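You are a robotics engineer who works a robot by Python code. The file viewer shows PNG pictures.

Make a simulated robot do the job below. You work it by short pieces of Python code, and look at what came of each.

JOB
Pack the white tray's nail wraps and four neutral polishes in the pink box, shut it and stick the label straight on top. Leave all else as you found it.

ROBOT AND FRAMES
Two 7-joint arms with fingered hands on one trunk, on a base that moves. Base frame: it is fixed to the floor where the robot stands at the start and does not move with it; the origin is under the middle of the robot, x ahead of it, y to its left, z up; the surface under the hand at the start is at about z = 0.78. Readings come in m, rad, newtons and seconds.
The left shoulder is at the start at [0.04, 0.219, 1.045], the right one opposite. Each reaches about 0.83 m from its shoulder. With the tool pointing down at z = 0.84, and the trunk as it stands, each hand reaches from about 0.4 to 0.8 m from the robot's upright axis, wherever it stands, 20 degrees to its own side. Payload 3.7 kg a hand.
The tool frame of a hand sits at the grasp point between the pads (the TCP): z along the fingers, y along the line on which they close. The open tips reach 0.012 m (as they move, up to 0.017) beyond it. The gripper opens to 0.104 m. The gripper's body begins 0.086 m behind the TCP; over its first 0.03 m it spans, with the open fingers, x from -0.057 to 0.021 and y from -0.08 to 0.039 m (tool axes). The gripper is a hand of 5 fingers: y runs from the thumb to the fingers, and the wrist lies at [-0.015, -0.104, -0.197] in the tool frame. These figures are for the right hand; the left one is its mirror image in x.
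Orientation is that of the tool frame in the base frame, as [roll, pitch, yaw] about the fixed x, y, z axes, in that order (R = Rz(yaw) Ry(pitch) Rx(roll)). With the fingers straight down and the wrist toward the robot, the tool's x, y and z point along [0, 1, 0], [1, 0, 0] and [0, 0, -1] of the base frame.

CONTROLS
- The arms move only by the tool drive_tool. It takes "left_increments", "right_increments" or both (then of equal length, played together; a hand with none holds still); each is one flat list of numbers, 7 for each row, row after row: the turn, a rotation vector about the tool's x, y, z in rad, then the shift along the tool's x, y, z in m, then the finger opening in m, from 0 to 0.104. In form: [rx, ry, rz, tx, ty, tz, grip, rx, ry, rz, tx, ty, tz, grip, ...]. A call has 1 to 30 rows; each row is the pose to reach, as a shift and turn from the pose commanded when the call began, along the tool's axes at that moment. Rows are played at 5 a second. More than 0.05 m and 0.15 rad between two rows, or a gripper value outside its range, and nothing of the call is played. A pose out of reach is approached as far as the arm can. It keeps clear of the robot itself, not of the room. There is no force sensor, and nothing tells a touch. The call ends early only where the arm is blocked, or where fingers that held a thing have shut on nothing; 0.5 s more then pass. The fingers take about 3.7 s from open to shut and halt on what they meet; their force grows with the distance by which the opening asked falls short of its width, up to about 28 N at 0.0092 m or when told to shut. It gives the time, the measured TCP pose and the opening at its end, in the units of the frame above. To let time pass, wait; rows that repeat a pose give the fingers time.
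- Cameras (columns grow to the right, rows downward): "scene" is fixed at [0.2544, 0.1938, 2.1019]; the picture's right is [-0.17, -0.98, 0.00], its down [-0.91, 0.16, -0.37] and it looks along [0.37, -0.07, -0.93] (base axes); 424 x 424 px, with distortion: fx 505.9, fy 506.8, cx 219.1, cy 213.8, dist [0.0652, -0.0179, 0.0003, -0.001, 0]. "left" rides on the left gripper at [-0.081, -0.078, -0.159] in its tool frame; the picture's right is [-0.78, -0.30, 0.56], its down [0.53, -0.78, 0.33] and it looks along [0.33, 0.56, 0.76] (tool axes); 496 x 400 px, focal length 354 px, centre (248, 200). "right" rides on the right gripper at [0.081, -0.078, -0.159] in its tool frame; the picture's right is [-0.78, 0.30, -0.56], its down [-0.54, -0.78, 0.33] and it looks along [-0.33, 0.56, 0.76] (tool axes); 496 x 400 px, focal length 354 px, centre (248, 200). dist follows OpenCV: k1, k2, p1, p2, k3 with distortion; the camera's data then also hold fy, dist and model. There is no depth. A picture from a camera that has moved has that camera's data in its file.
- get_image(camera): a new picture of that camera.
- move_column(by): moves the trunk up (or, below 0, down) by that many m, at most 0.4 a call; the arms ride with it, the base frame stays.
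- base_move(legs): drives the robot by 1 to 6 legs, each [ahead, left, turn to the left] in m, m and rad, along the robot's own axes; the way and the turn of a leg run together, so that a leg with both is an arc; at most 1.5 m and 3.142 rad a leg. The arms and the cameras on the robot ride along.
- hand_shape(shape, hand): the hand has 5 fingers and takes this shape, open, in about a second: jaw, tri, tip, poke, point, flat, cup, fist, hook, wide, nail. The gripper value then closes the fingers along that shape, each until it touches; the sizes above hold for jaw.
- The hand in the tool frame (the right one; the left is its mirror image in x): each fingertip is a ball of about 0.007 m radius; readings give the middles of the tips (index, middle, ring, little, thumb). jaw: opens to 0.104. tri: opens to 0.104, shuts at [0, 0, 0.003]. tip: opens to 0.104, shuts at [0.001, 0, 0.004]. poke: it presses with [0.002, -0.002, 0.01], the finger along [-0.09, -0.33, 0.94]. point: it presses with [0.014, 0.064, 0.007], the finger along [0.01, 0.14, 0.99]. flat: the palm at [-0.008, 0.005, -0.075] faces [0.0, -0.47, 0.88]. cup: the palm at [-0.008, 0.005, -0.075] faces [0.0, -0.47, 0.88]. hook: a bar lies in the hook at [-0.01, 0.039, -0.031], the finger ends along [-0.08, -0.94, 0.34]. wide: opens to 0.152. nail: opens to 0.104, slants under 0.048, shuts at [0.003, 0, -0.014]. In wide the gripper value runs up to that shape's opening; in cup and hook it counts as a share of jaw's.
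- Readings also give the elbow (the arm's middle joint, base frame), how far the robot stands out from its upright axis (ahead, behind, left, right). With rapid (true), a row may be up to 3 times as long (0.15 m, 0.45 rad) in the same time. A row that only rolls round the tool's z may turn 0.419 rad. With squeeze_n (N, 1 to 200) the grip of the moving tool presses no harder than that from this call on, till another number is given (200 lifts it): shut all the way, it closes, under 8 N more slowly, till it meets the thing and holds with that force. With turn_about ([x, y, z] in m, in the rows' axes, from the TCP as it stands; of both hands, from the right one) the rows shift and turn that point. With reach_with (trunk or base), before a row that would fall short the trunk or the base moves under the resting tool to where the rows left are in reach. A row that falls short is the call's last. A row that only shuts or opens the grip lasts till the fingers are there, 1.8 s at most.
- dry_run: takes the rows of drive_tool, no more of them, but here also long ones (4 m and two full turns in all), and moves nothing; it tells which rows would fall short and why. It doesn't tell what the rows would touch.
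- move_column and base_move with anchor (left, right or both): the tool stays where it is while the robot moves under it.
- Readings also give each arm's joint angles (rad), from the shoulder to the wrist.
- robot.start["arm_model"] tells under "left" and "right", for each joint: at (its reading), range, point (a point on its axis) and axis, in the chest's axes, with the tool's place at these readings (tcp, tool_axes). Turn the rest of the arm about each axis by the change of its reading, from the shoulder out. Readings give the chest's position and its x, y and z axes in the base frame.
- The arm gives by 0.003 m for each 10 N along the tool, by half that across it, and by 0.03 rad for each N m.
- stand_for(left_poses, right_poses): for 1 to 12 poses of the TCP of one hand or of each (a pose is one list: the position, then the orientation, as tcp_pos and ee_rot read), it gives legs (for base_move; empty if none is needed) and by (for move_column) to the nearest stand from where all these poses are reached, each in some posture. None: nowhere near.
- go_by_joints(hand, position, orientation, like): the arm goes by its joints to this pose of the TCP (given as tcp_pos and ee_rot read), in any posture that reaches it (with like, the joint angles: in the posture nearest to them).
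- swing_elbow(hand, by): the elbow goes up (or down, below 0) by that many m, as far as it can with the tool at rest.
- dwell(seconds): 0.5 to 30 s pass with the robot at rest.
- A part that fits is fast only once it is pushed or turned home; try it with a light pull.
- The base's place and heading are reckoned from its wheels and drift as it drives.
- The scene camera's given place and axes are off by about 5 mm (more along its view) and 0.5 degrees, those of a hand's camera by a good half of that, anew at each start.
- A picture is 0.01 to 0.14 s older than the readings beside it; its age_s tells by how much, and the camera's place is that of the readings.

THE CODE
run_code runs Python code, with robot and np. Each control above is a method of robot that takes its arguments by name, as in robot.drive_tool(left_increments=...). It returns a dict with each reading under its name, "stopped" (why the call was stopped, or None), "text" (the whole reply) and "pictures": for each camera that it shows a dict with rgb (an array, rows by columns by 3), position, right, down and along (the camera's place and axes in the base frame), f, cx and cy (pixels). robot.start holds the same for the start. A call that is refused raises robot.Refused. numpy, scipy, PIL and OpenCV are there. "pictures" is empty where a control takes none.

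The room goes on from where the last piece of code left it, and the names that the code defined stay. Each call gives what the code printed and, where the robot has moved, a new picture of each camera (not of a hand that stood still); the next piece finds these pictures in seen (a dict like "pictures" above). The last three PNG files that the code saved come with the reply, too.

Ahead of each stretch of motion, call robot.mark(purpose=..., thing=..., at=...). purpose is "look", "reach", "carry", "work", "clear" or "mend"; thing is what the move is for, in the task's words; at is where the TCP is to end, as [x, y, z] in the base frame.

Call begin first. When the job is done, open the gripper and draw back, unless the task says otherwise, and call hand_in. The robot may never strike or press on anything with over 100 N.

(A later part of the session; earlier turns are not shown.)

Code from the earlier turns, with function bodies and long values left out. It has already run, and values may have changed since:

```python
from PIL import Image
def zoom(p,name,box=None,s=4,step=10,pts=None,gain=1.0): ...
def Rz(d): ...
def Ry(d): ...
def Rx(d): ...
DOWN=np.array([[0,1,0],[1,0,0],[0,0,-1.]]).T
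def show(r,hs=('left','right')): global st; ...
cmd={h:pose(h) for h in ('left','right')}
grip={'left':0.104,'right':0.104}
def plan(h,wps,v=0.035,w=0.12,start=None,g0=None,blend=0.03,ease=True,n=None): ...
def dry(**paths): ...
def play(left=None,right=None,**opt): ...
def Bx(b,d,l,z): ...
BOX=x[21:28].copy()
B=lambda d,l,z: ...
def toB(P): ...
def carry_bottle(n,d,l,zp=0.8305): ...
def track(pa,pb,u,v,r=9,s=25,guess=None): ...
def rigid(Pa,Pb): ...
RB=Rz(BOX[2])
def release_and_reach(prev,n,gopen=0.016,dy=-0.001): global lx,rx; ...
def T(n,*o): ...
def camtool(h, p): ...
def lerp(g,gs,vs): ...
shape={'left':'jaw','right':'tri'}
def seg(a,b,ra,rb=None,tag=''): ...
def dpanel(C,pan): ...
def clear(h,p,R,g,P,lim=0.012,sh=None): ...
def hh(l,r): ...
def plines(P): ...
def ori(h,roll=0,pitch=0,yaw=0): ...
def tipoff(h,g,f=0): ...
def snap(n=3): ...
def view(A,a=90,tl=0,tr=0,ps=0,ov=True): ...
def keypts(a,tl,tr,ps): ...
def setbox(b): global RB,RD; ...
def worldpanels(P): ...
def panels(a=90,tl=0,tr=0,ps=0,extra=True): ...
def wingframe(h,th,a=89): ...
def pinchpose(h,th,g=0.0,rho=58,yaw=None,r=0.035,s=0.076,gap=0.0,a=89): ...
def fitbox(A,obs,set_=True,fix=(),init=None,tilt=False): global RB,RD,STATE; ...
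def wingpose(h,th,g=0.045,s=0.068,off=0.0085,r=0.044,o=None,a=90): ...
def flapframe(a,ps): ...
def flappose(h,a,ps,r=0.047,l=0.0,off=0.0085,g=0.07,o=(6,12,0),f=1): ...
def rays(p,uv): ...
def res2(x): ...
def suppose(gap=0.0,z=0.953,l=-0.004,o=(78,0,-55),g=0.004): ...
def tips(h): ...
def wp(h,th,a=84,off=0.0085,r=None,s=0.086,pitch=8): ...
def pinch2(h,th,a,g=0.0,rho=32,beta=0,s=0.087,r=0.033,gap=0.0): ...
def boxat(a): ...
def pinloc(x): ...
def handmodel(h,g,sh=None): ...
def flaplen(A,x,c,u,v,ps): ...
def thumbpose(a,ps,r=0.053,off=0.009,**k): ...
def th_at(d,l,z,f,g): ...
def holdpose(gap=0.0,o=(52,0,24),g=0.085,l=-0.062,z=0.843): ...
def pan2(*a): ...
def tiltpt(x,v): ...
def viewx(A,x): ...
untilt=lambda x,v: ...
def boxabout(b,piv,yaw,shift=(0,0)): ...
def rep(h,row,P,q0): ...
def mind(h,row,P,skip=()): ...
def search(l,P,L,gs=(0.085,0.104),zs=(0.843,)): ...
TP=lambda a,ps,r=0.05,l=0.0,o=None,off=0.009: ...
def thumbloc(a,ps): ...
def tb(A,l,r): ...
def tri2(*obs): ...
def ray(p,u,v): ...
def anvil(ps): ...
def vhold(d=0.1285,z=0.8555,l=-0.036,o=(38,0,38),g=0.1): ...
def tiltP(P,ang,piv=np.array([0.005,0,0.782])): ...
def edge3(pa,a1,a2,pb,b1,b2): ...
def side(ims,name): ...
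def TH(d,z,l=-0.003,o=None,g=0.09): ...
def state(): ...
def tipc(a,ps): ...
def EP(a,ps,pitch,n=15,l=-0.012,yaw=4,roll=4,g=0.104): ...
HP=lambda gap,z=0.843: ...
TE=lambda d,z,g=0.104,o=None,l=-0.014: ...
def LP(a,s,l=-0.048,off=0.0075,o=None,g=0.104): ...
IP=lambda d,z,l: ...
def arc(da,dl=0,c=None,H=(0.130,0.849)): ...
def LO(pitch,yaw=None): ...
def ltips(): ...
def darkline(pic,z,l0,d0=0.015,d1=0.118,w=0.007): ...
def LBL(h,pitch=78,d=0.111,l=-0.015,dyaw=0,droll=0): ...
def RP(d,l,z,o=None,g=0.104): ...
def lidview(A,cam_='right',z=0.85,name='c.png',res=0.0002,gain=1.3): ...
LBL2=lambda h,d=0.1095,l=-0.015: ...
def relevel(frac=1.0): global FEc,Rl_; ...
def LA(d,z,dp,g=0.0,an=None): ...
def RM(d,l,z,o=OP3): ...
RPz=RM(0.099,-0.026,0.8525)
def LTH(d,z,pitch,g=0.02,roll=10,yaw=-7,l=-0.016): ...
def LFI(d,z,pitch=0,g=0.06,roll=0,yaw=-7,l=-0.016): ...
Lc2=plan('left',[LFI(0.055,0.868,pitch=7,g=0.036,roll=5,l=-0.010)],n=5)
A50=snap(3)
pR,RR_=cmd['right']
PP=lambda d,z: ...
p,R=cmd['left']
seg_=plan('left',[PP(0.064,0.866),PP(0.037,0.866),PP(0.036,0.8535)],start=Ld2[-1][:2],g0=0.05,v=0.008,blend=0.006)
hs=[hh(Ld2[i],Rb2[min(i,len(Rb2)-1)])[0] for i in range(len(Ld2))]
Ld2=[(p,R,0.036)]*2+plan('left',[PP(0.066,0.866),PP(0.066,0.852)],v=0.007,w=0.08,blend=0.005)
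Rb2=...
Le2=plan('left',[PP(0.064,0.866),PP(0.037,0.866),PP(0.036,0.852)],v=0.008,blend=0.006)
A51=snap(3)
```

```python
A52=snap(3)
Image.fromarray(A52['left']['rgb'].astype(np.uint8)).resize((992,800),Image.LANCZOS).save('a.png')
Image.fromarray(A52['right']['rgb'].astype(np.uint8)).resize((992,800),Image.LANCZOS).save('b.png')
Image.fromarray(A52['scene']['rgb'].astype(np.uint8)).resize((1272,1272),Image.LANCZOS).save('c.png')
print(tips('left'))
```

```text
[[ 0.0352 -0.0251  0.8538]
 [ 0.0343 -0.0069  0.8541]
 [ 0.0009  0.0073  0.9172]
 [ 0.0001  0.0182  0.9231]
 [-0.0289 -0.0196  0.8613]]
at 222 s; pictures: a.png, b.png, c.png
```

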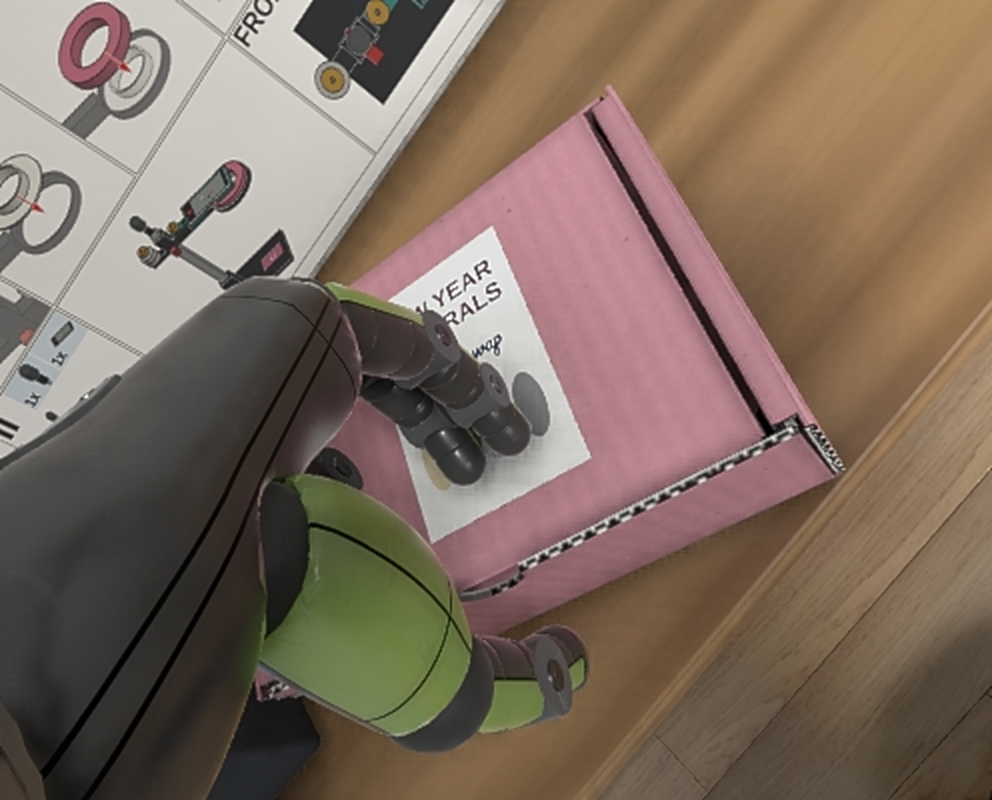

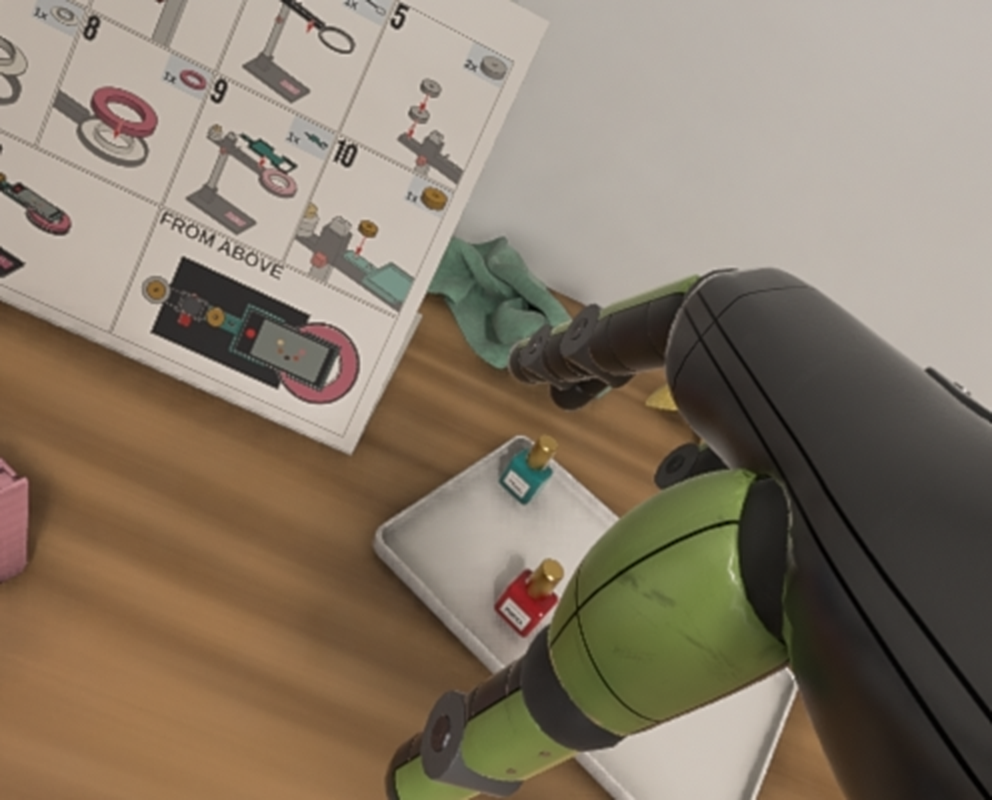

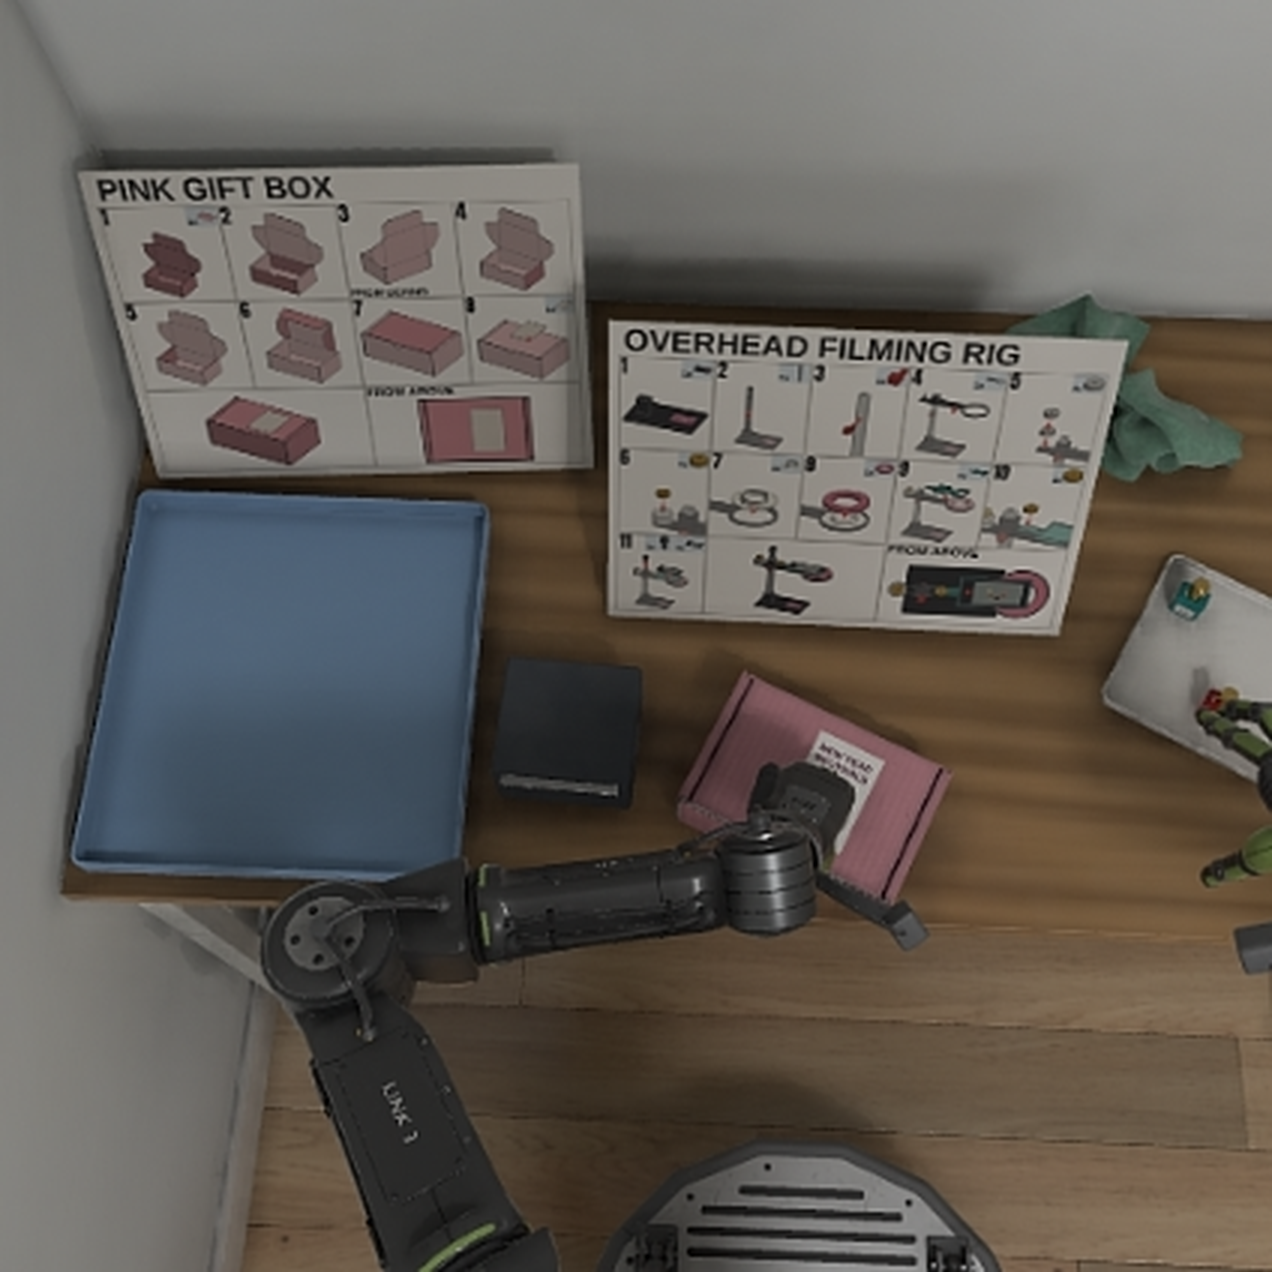

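```python
robot.mark(purpose='work',thing='label on the pink box',at=list(map(float,PP(0.036,0.850)[0])))
r=play(left=[PP(0.036,0.850)])
print(tips('left')[:2])
Rg=ori('left',0,0,0)
pre=B(0.0645,-0.006,0.878)
robot.mark(purpose='reach',thing='pink box',at=list(map(float,pre)))
p=plan('left',[PP(0.036,0.874),(pre+[0,0,0.006]-RB@[0.02,0,0],None,0.085),(pre,Rg,0.104)],v=0.02,blend=0.01)
r=play(left=p)
r=robot.hand_shape(shape='wide',hand='left'); show(r,['left']); shape['left']='wide'; grip['left']=0.152
print(r['left_fingertips']); print(tips('left'))
A53=snap(3)
viewx(A53,np.r_[BOX[:3],0,90,90,90,0,0])
```

```text
t 222.5 stopped: None
  left [0.5412, 0.0215, 0.8607] [-3.05, 0.003, 0.976] gap 0.05 q [1.251, 0.597, -1.473, 2.032, 0.815, -1.332, 1.082]
   err left [ 0.0005 -0.0009  0.0033] [-0.6 -0.5  0.1]
[[ 0.0355 -0.0254  0.8535]
 [ 0.0353 -0.0075  0.8548]]
t 224.3 stopped: None
  left [0.595, -0.0038, 0.8779] [-3.139, -0.001, 0.924] gap 0.0972 q [1.292, 0.55, -1.457, 1.868, 0.822, -1.204, 0.951]
   err left [-0.0014  0.0013 -0.0001] [0.1 0.1 0.1]
t 225.5 stopped: None
  left [0.5947, -0.0038, 0.8779] [-3.139, -0.001, 0.924] gap 0.1509 q [1.292, 0.55, -1.456, 1.869, 0.822, -1.204, 0.951]
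[[-0.0064, 0.0805, -0.0133], [0.0113, 0.082, -0.0119], [0.0275, 0.0748, -0.0116], [0.0449, 0.0678, -0.0285], [0.0, -0.0831, -0.0141]]
[[ 0.1429 -0.0123  0.891 ]
 [ 0.1444  0.0054  0.8896]
 [ 0.1372  0.0216  0.8893]
 [ 0.1302  0.0389  0.9063]
 [-0.0207 -0.0061  0.8922]]
at 225 s; pictures: scene, left, a.png, b.png, c.png
```

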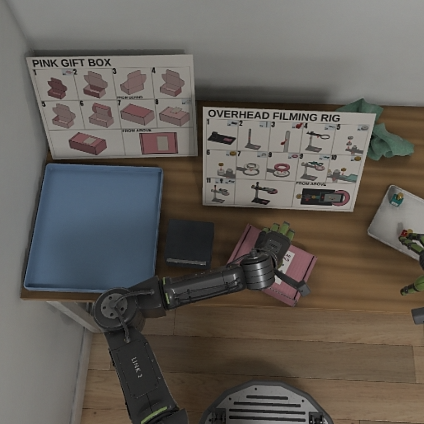

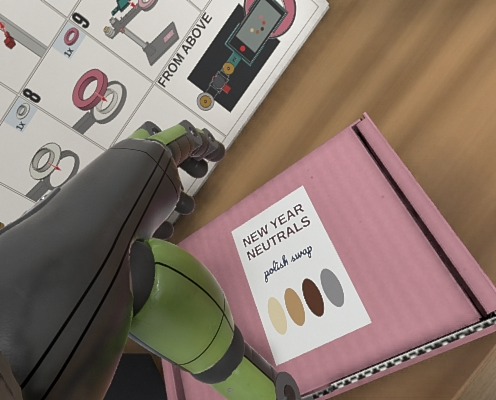

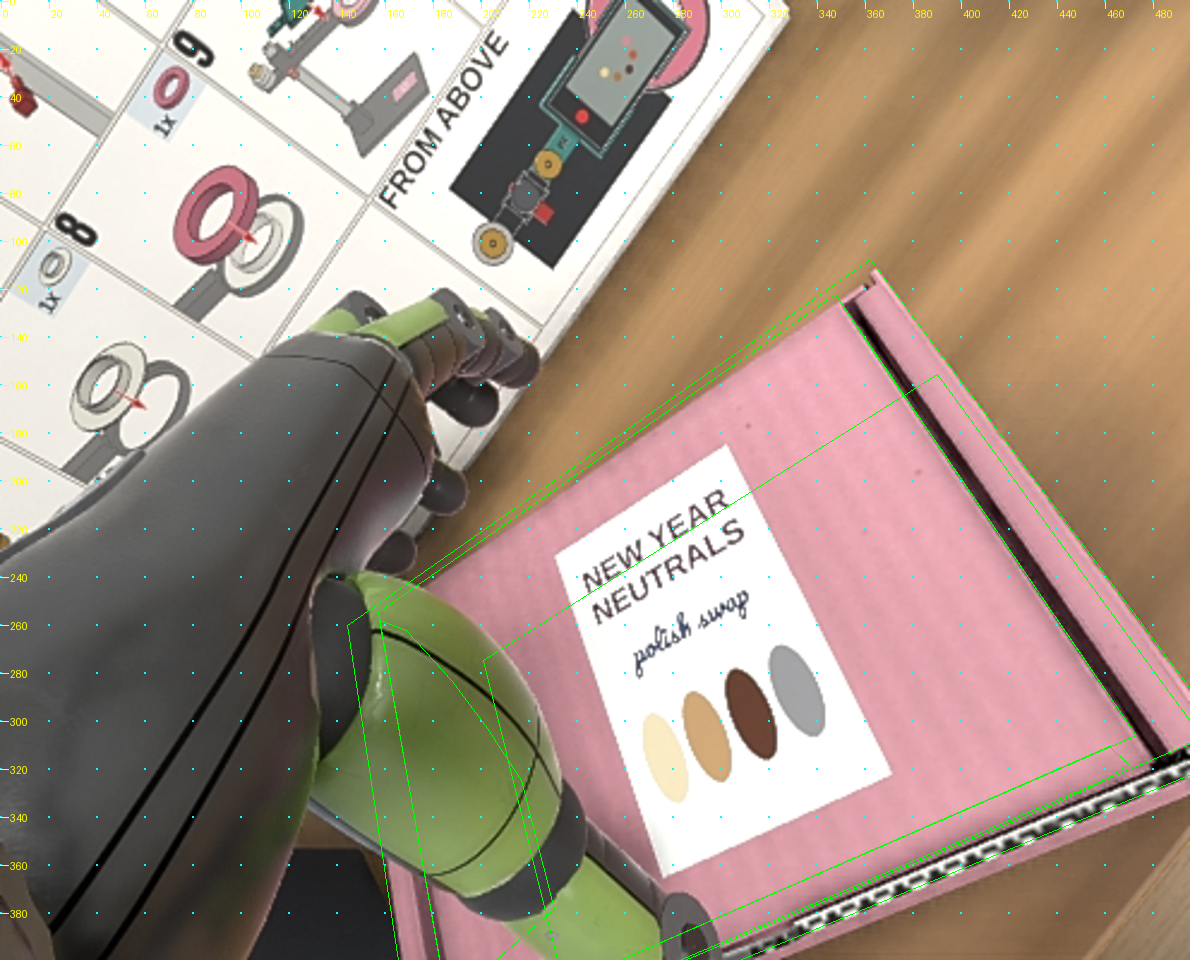

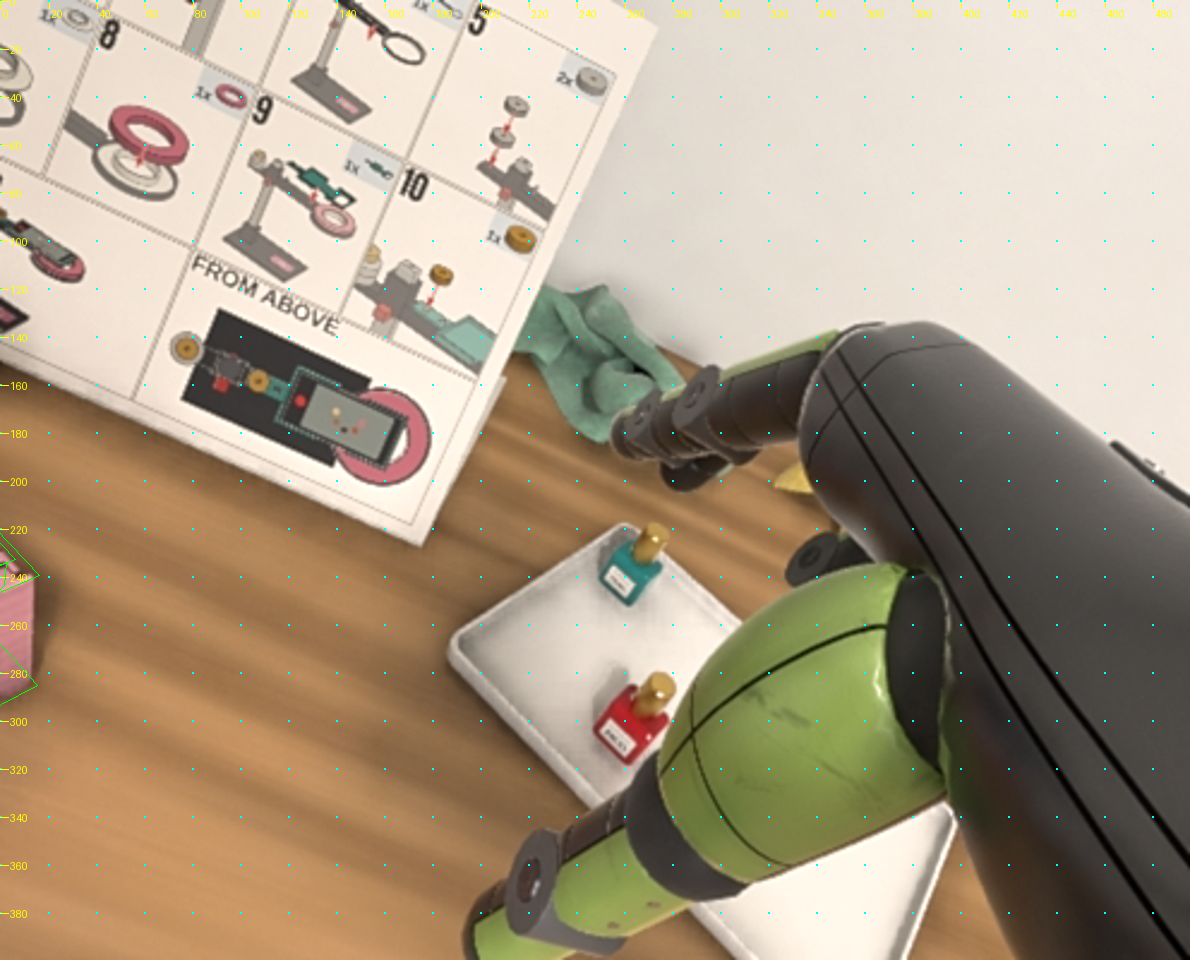

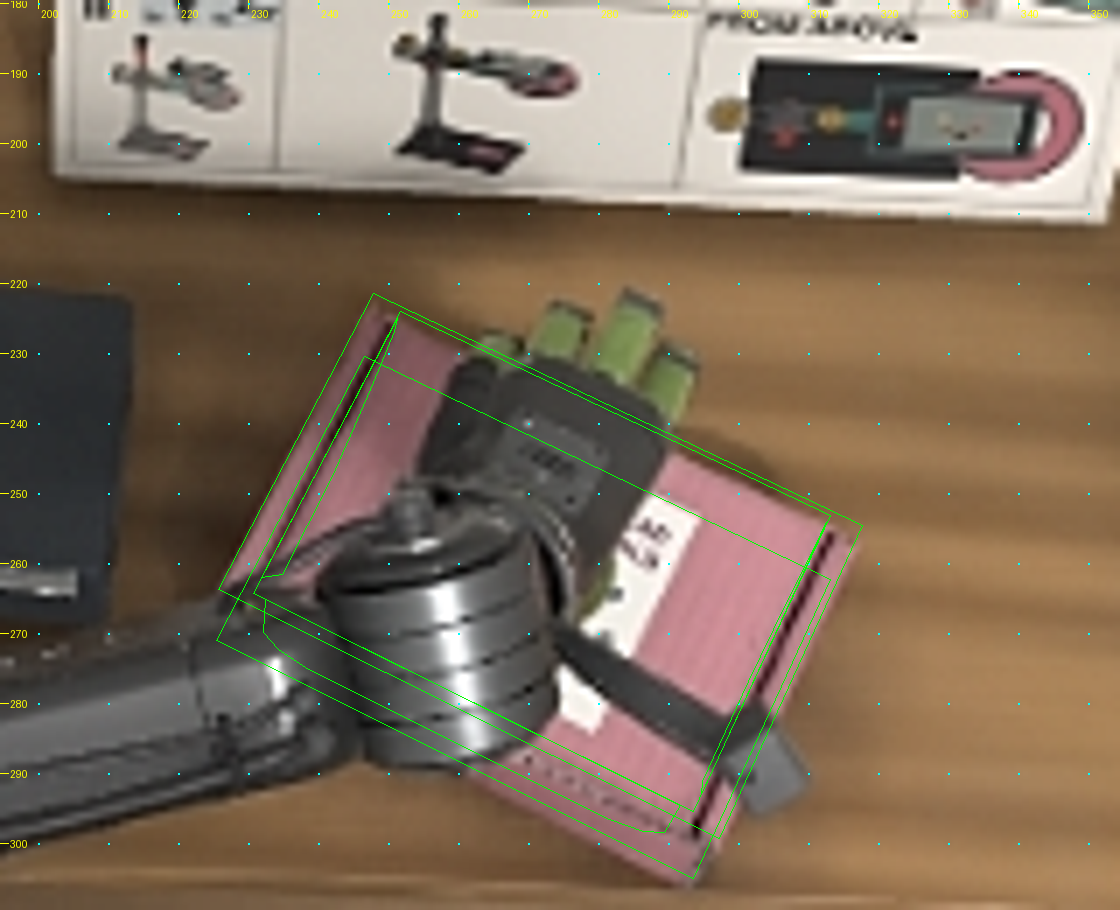

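```python
gp=B(0.0645,-0.027,0.8415)
robot.mark(purpose='reach',thing='pink box',at=list(map(float,gp)))
p=plan('left',[(gp+[0,0,0.014],Rg,0.152),(gp,Rg,0.152)],v=0.015,blend=0.012)
p+=[(gp,Rg,0.118)]*2
r=play(left=p,squeeze_n=7)
print(r['left_fingertips']); print(tips('left')); print(r['text'][:1200])
A54=snap(3)
viewx(A54,np.r_[BOX[:3],0,90,90,90,0,0])
```

```text
t 228.3 stopped: None
  left [0.5845, -0.0202, 0.8428] [-3.134, -0.003, 0.922] gap 0.1236 q [1.223, 0.492, -1.489, 1.836, 0.726, -1.185, 0.997]
   err left [0.0008 0.0016 0.0013] [ 0.4  0.2 -0. ]
[[-0.0065, 0.0692, -0.0028], [0.0114, 0.0685, -0.0013], [0.0278, 0.069, -0.0049], [0.0435, 0.0589, -0.0215], [-0.0014, -0.0724, -0.0052]]
[[ 0.1334 -0.0318  0.8451]
 [ 0.1327 -0.0139  0.8436]
 [ 0.1332  0.0025  0.8473]
 [ 0.1232  0.0181  0.864 ]
 [-0.0082 -0.0266  0.8485]]
clock: 228.3
left_tcp_pos: [0.5845, -0.0202, 0.8428]
left_ee_rot: [-3.134, -0.003, 0.922]
left_finger_gap: 0.1236
left_shape: wide
left_fingertips: [[-0.0065, 0.0692, -0.0028], [0.0114, 0.0685, -0.0013], [0.0278, 0.069, -0.0049], [0.0435, 0.0589, -0.0215], [-0.0014, -0.0724, -0.0052]]
left_joint angles: [1.223, 0.492, -1.489, 1.836, 0.726, -1.185, 0.997]
left_elbow: [0.4794, 0.3469, 1.048]
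right_tcp_pos: [0.5001, -0.2703, 0.9925]
right_ee_rot: [2.793, -0.257, 1.434]
right_finger_gap: 0.1029
right_shape: tri
right_fingertips: [[0.0079, 0.0569, 0.0029], [-0.0099, 0.0588, 0.0035], [-0.0246, -0.0067, -0.0546], [-0.0364, -0.0081, -0.0625], [0.0001, -0.0596, 0.0013]]
right_joint angles: [1.147, 1.424, -1.168, 2.349, 0.747, -0.864, 1.262]
right_elbow: [0.092, -0.4739, 1.1272]
left joints allow a turn about the tool's z of: [3.316, -2.443]
trunk travel left (down, up): [-0.382, 0.089]
robot x, y, heading: [0.1, 0.0642, -0.208]
stands out: [0.575, 0.355, 0.411, 0.6]
chest position: [0.1034, 0.0663, 1.1456]
chest axes: [[0.9781, -0.208, -0.0011], [0.208, 0.9781, 0.001], [0.0009, -0.0012, 1.0]]
at 228 s; pictures: scene, left, a.png, b.png, c.png
```

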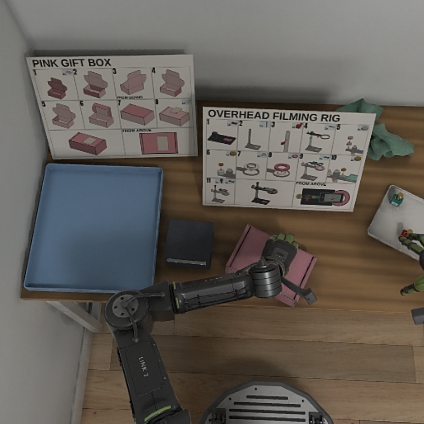

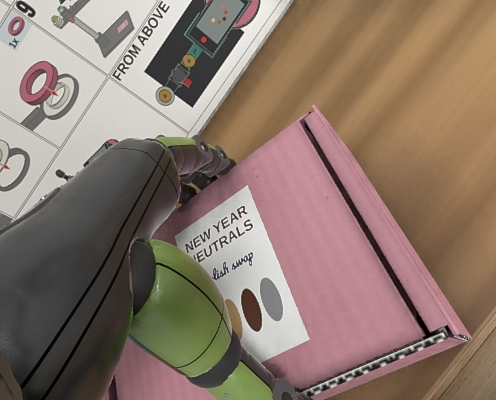

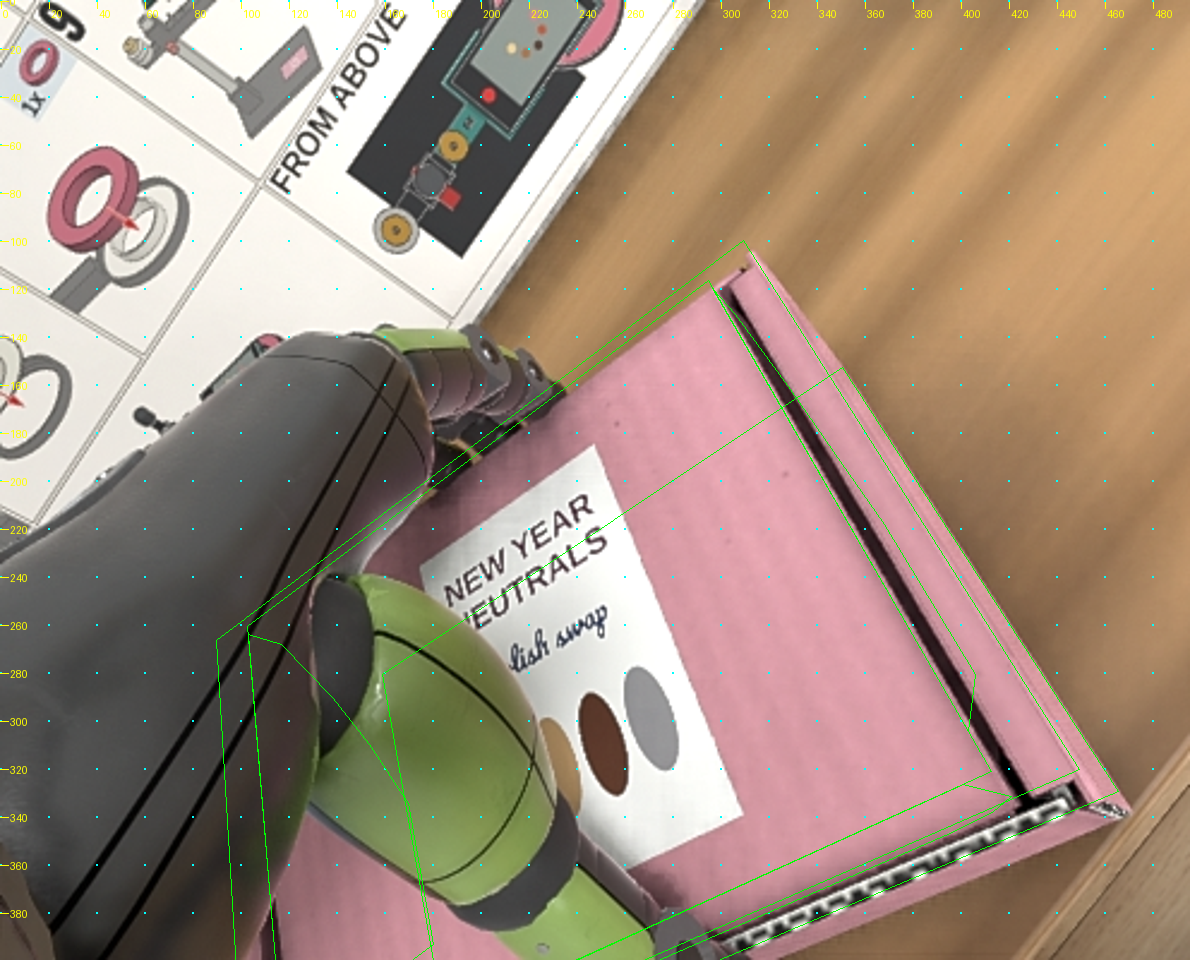

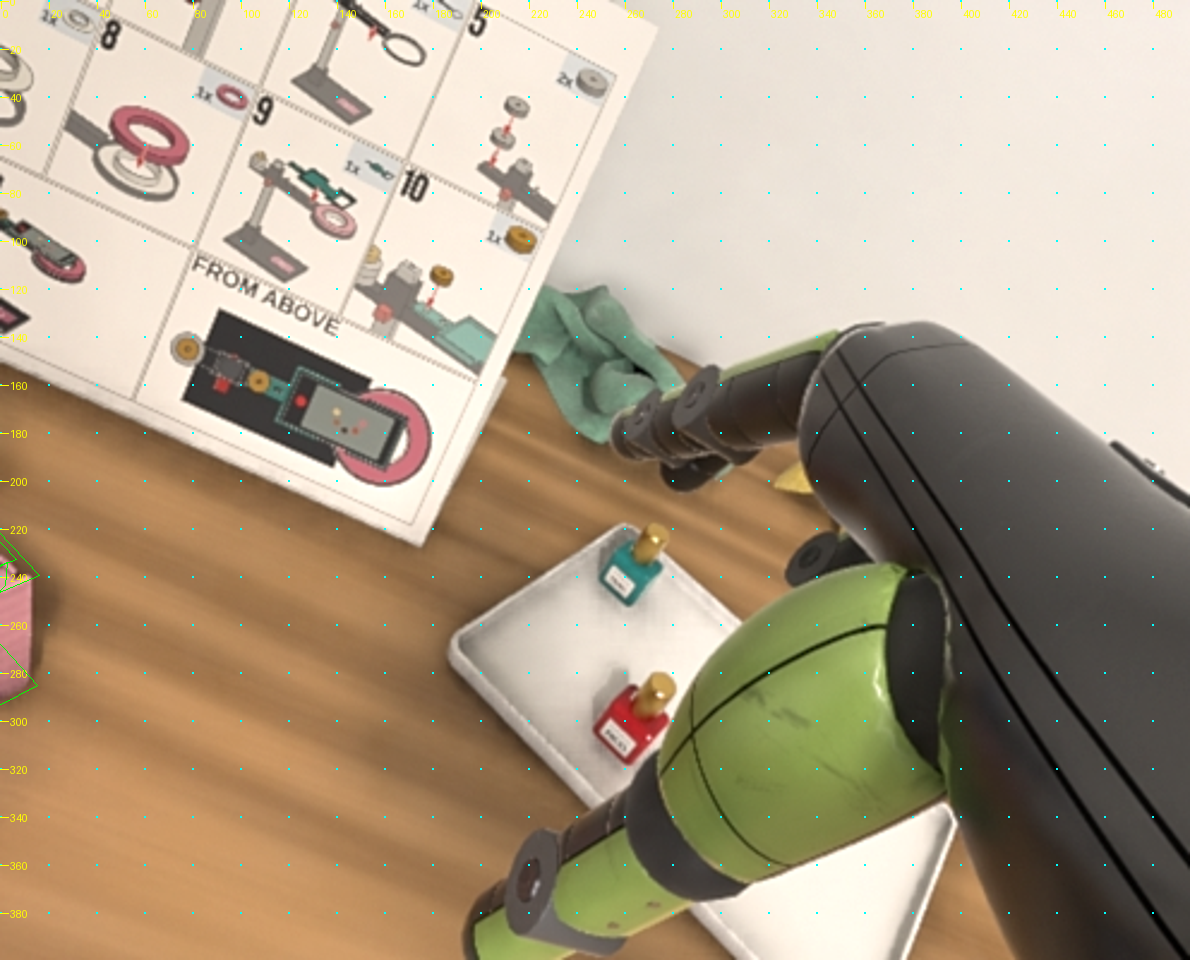

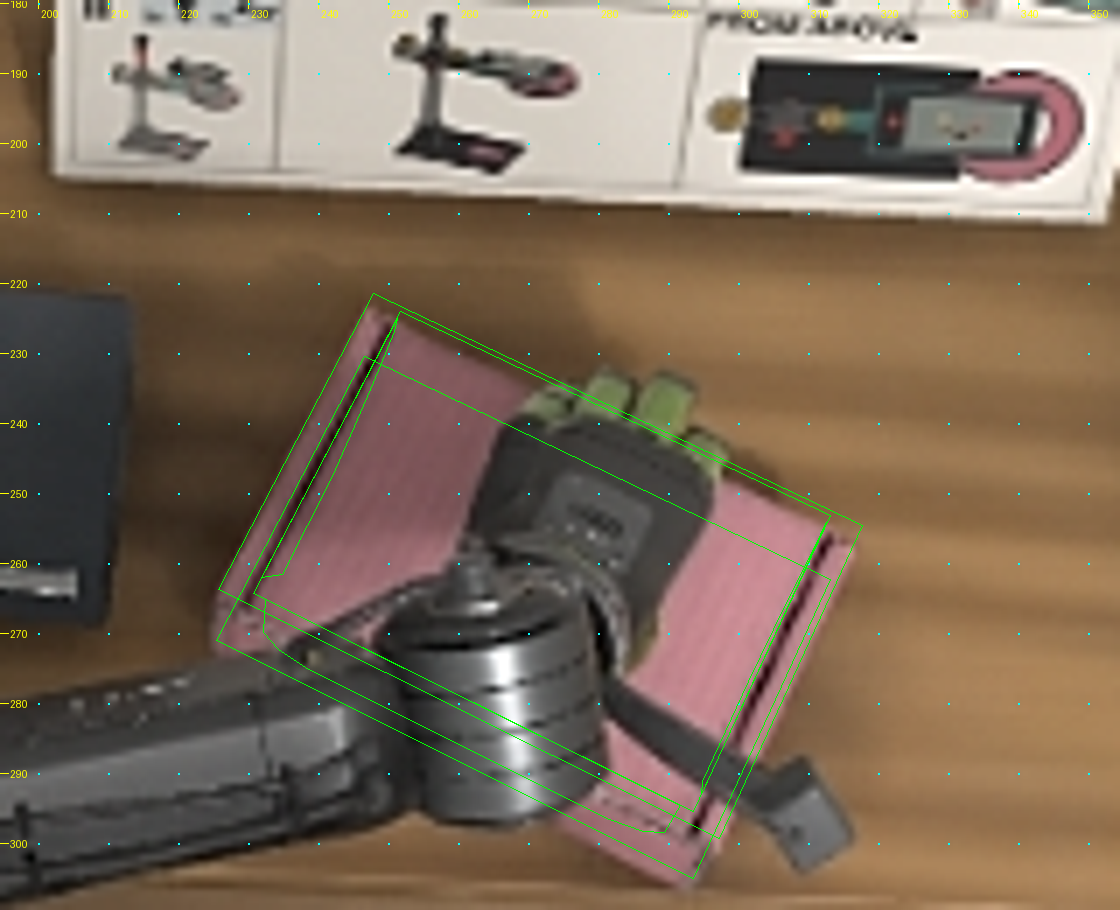

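```python
b_from=BOX[:3].copy(); b_to=np.array([0.612,-0.008,-12.0])
def cen(b): return np.array(b[:2])+(Rz(b[2])@[0.065,0,0])[:2]
def boxat(u):
    uy=min(1,u/0.85); uy=1-(1-uy)**1.3
    yaw=b_from[2]+(b_to[2]-b_from[2])*uy; c=cen(b_from)+(cen(b_to)-cen(b_from))*u
    return np.r_[c-(Rz(yaw)@[0.065,0,0])[:2],yaw]
N=12; us=(1-np.cos(np.pi*np.arange(1,N+1)/N))/2*0.6+0.4*np.arange(1,N+1)/N
p=[]
for u in us:
    b=boxat(u); p.append((Bx(b,0.0645,-0.027,0.8425),Rz(b[2]-b_from[2])@Rg,0.118))
dry(left=p)
robot.mark(purpose='carry',thing='pink box',at=list(map(float,p[-1][0])))
r=play(left=p)
setbox(b_to); print(tips('left'))
A55=snap(3)
viewx(A55,np.r_[BOX[:3],0,90,90,90,0,0])
```

```text
every row is in reach
left fingertips at the last pose, as now bent (base frame): [[0.735, -0.067, 0.845], [0.739, -0.051, 0.843], [0.742, -0.034, 0.847], [0.735, -0.017, 0.863], [0.598, -0.033, 0.847]]
t 231.1 stopped: None
  left [0.6682, -0.0485, 0.843] [-3.142, -0.003, 1.363] gap 0.1257 q [1.241, 0.26, -1.436, 1.436, 0.644, -1.326, 1.232]
   err left [-0.0013 -0.0007  0.0005] [ 0.2 -0.1  0.1]
[[ 0.1311 -0.0341  0.8454]
 [ 0.1316 -0.017   0.844 ]
 [ 0.1304  0.0008  0.8467]
 [ 0.1228  0.0155  0.8628]
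 [-0.0109 -0.0288  0.8491]]
at 231 s; pictures: scene, left, a.png, b.png, c.png
```

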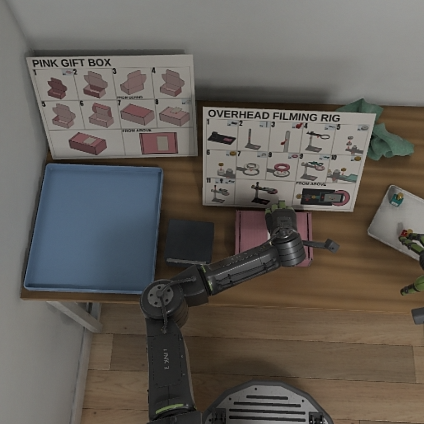

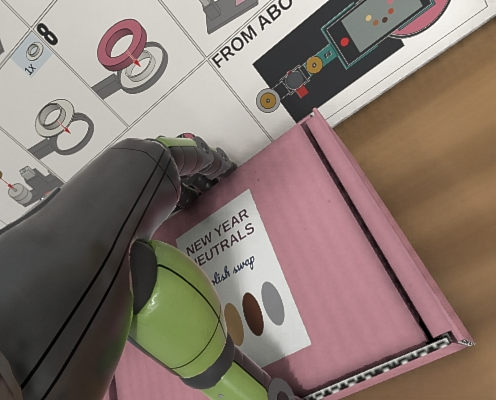

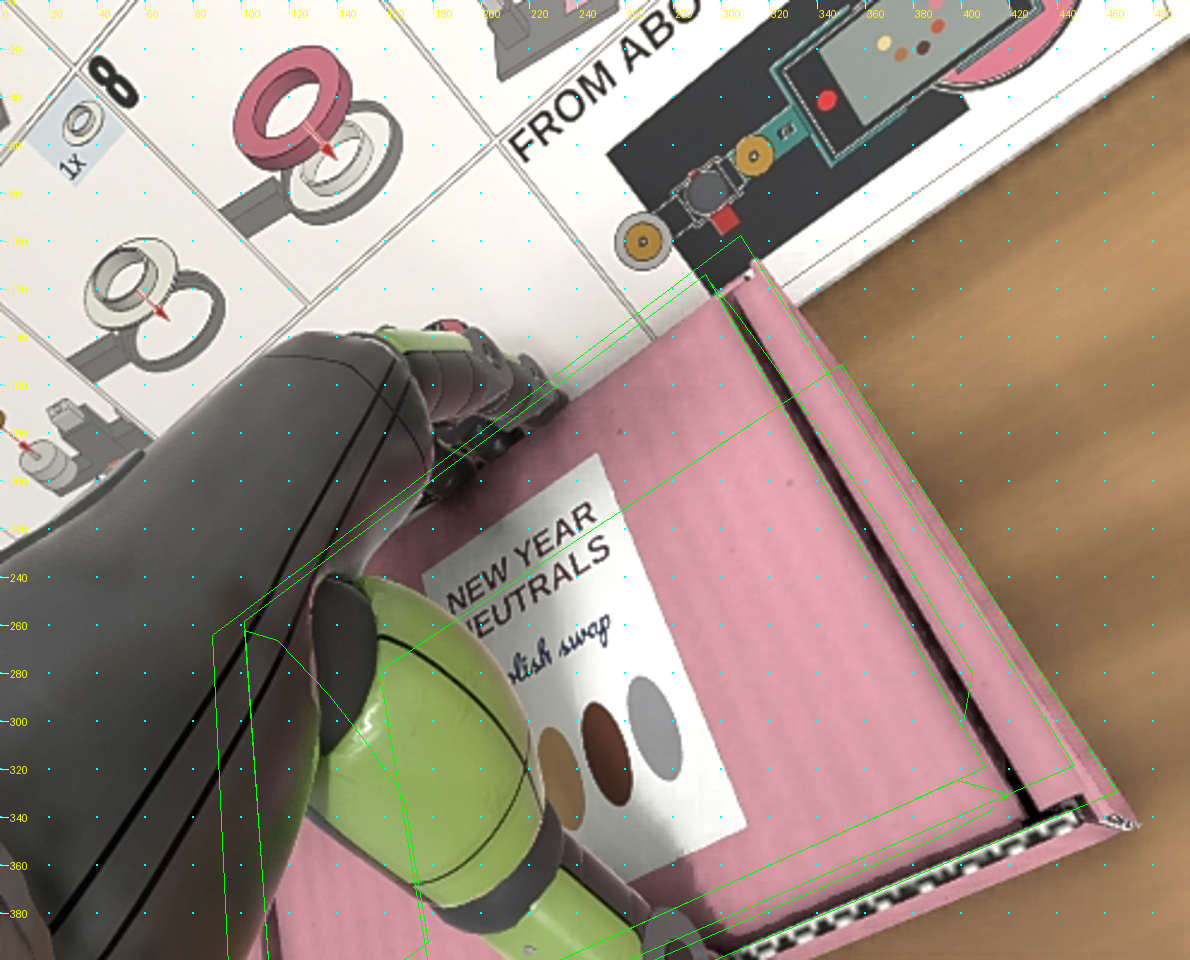

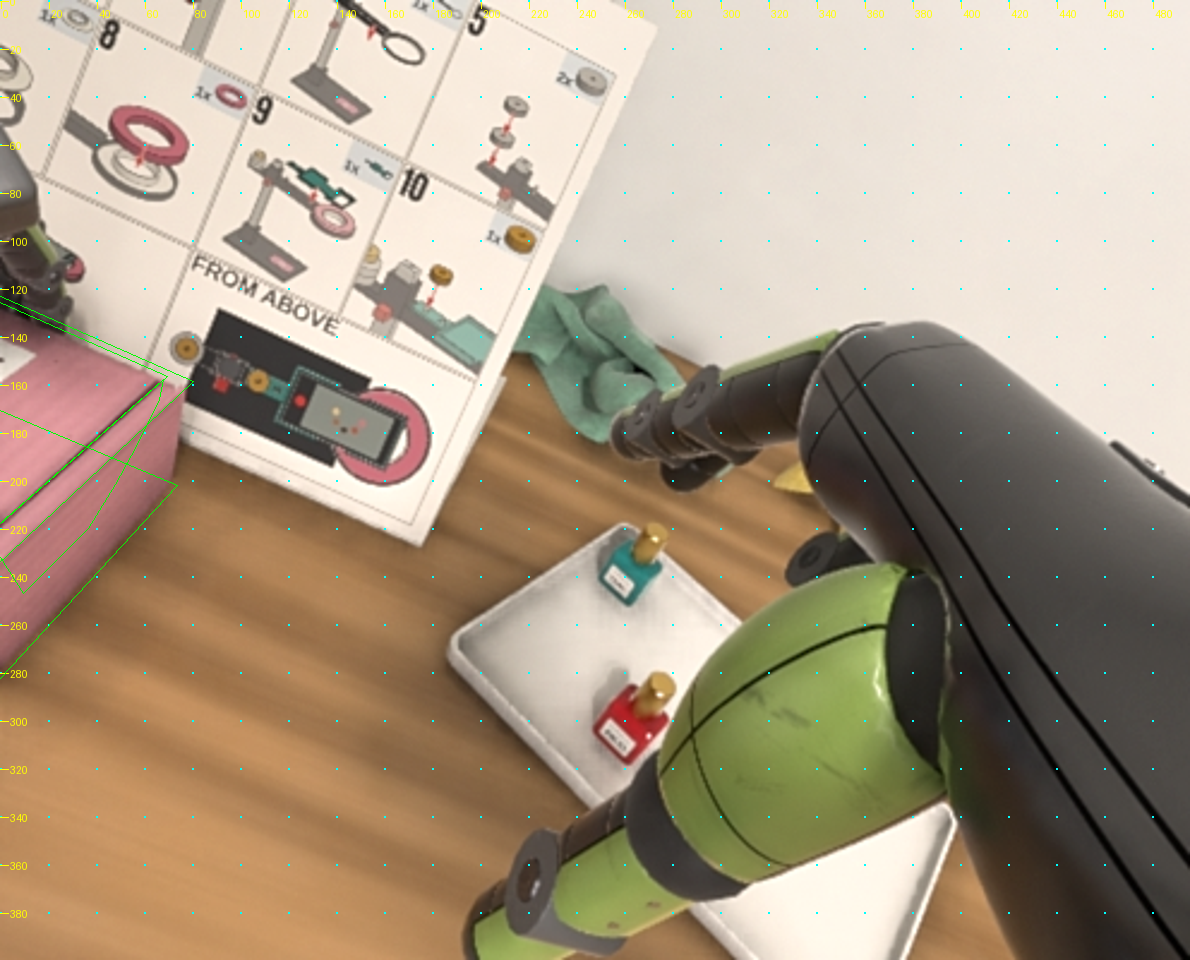

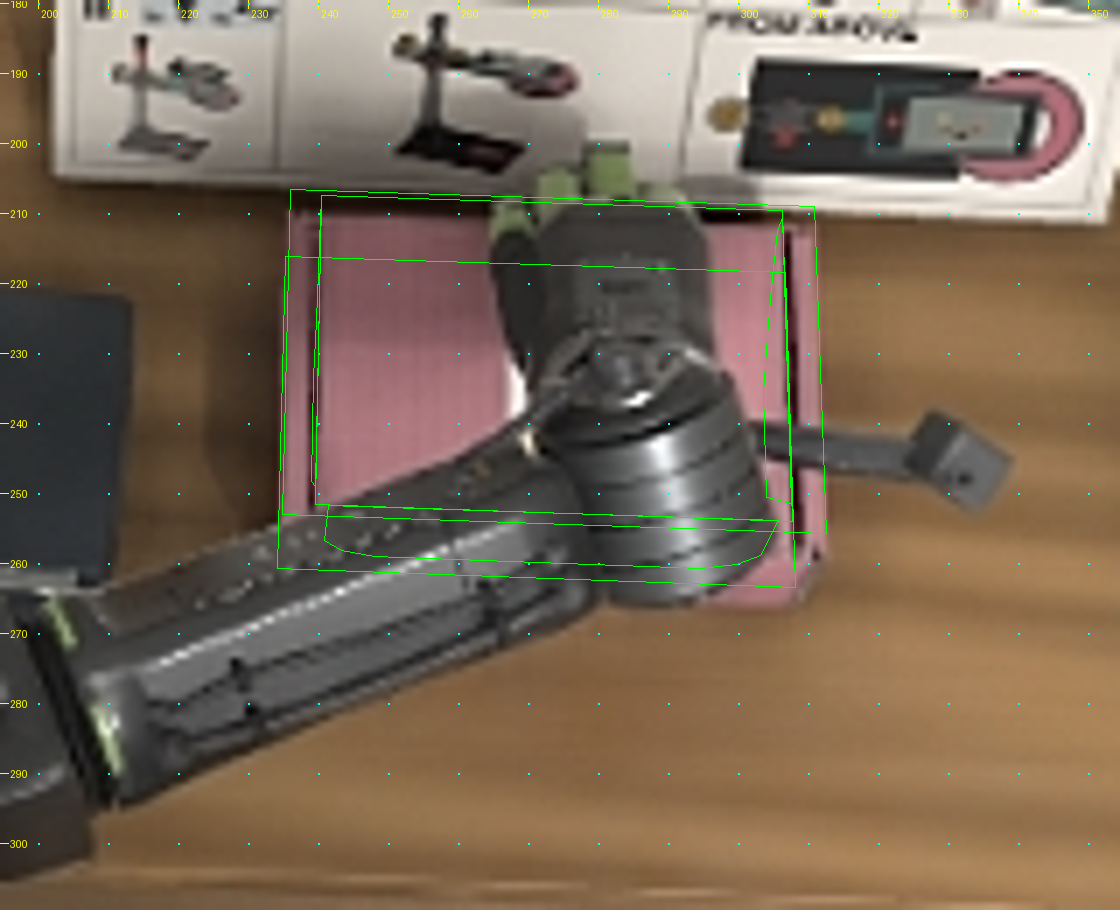

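```python
p0,R0=cmd['left']
def campose(p,R):
    return dict(position=p+R@[-0.081,-0.078,-0.159],right=R@[-0.78,-0.30,0.56],down=R@[0.53,-0.78,0.33],along=R@[0.33,0.56,0.76])
def pr(c,X):
    d=np.array(X)-c['position']; return np.c_[248+354*(d@c['right'])/(d@c['along']),200+354*(d@c['down'])/(d@c['along'])].round()
C=[B(d,l,z) for z in(0.85,0.782) for d,l in((0,.1),(0,-.1),(.125,-.1),(.125,.1))]
for pe,Re in [(B(-0.07,0.09,0.97),ori('left',0,0,0)),(B(-0.07,0.11,0.96),ori('left',0,0,0)),(B(-0.06,0.07,0.96),ori('left',0,0,0))]:
    print(pe,pr(campose(pe,Re),C).tolist())
pe=B(-0.06,0.085,0.965)
pout=plan('left',[(p0+[0,0,0.055]-RB@[0.003,0,0],R0,0.142),(pe,R0,0.142)],v=0.03,g0=0.142,blend=0.03)
dry(left=pout)
print(np.array([toB(x[0]) for x in pout]).reshape(-1,3))
```

```text
[0.5622 0.0946 0.97  ] [[293.0, 227.0], [517.0, 89.0], [419.0, 8.0], [251.0, 135.0], [322.0, 244.0], [516.0, 133.0], [432.0, 55.0], [281.0, 160.0]]
[0.5664 0.1142 0.96  ] [[306.0, 212.0], [547.0, 63.0], [438.0, -17.0], [260.0, 120.0], [335.0, 233.0], [541.0, 113.0], [448.0, 36.0], [290.0, 148.0]]
[0.5679 0.0729 0.96  ] [[273.0, 244.0], [499.0, 107.0], [403.0, 20.0], [234.0, 148.0], [306.0, 260.0], [500.0, 149.0], [418.0, 66.0], [267.0, 172.0]]
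every row is in reach
left fingertips at the last pose, as now bent (base frame): [[0.635, 0.068, 0.966], [0.639, 0.085, 0.965], [0.642, 0.102, 0.968], [0.637, 0.118, 0.984], [0.498, 0.103, 0.97]]
[[ 0.0636 -0.027   0.8589]
 [ 0.06   -0.025   0.8863]
 [ 0.0468 -0.0134  0.905 ]
 [ 0.0266  0.0051  0.9169]
 [ 0.0062  0.0239  0.9282]
 [-0.0141  0.0427  0.9395]
 [-0.0345  0.0615  0.9508]
 [-0.0518  0.0775  0.9605]
 [-0.06    0.085   0.965 ]]
at 231 s; pictures: scene
```

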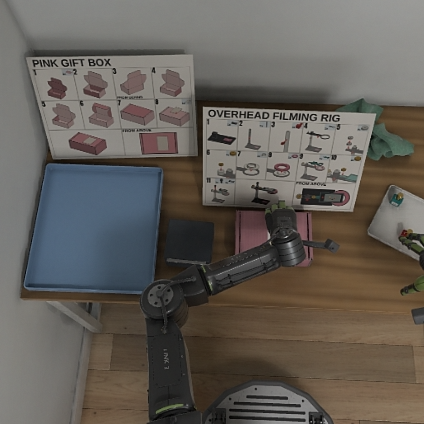

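```python
pe=B(-0.055,0.06,0.975)
robot.mark(purpose='clear',thing='pink box',at=list(map(float,pe)))
r=play(left=[(p0-RB@[0.002,0,0],R0,0.145),(p0-RB@[0.002,0,0],R0,0.150)])
print(tips('left'))
if r['left_finger_gap']>0.138:
    pout=plan('left',[(p0+[0,0,0.055]-RB@[0.003,0,0],R0,0.150),(pe,R0,0.150)],v=0.03,blend=0.03)
    r=play(left=pout)
A56=snap(4)
Image.fromarray(A56['left']['rgb'].astype(np.uint8)).resize((1240,1000),Image.LANCZOS).save('a.png')
Image.fromarray(A56['right']['rgb'].astype(np.uint8)).resize((992,800),Image.LANCZOS).save('b.png')
Image.fromarray(A56['scene']['rgb'].astype(np.uint8)).resize((1272,1272),Image.LANCZOS).save('c.png')
```

```text
t 232.2 stopped: None
  left [0.6664, -0.0476, 0.8419] [-3.142, -0.003, 1.363] gap 0.1492 q [1.239, 0.262, -1.438, 1.445, 0.641, -1.33, 1.236]
   err left [-0.0011 -0.0002 -0.0006] [ 0.2 -0.1  0.1]
[[ 0.1428 -0.0331  0.856 ]
 [ 0.1437 -0.016   0.8546]
 [ 0.1425  0.0009  0.857 ]
 [ 0.1368  0.0177  0.878 ]
 [-0.0223 -0.0273  0.8559]]
t 234.4 stopped: None
  left [0.5698, 0.0631, 0.9748] [3.137, -0.001, 1.361] gap 0.149 q [1.396, 0.627, -1.274, 2.126, 0.897, -1.703, 1.349]
   err left [-0.0009  0.001  -0.0002] [ 0.  -0.3 -0. ]
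at 234 s; pictures: scene, left, a.png, b.png, c.png
```

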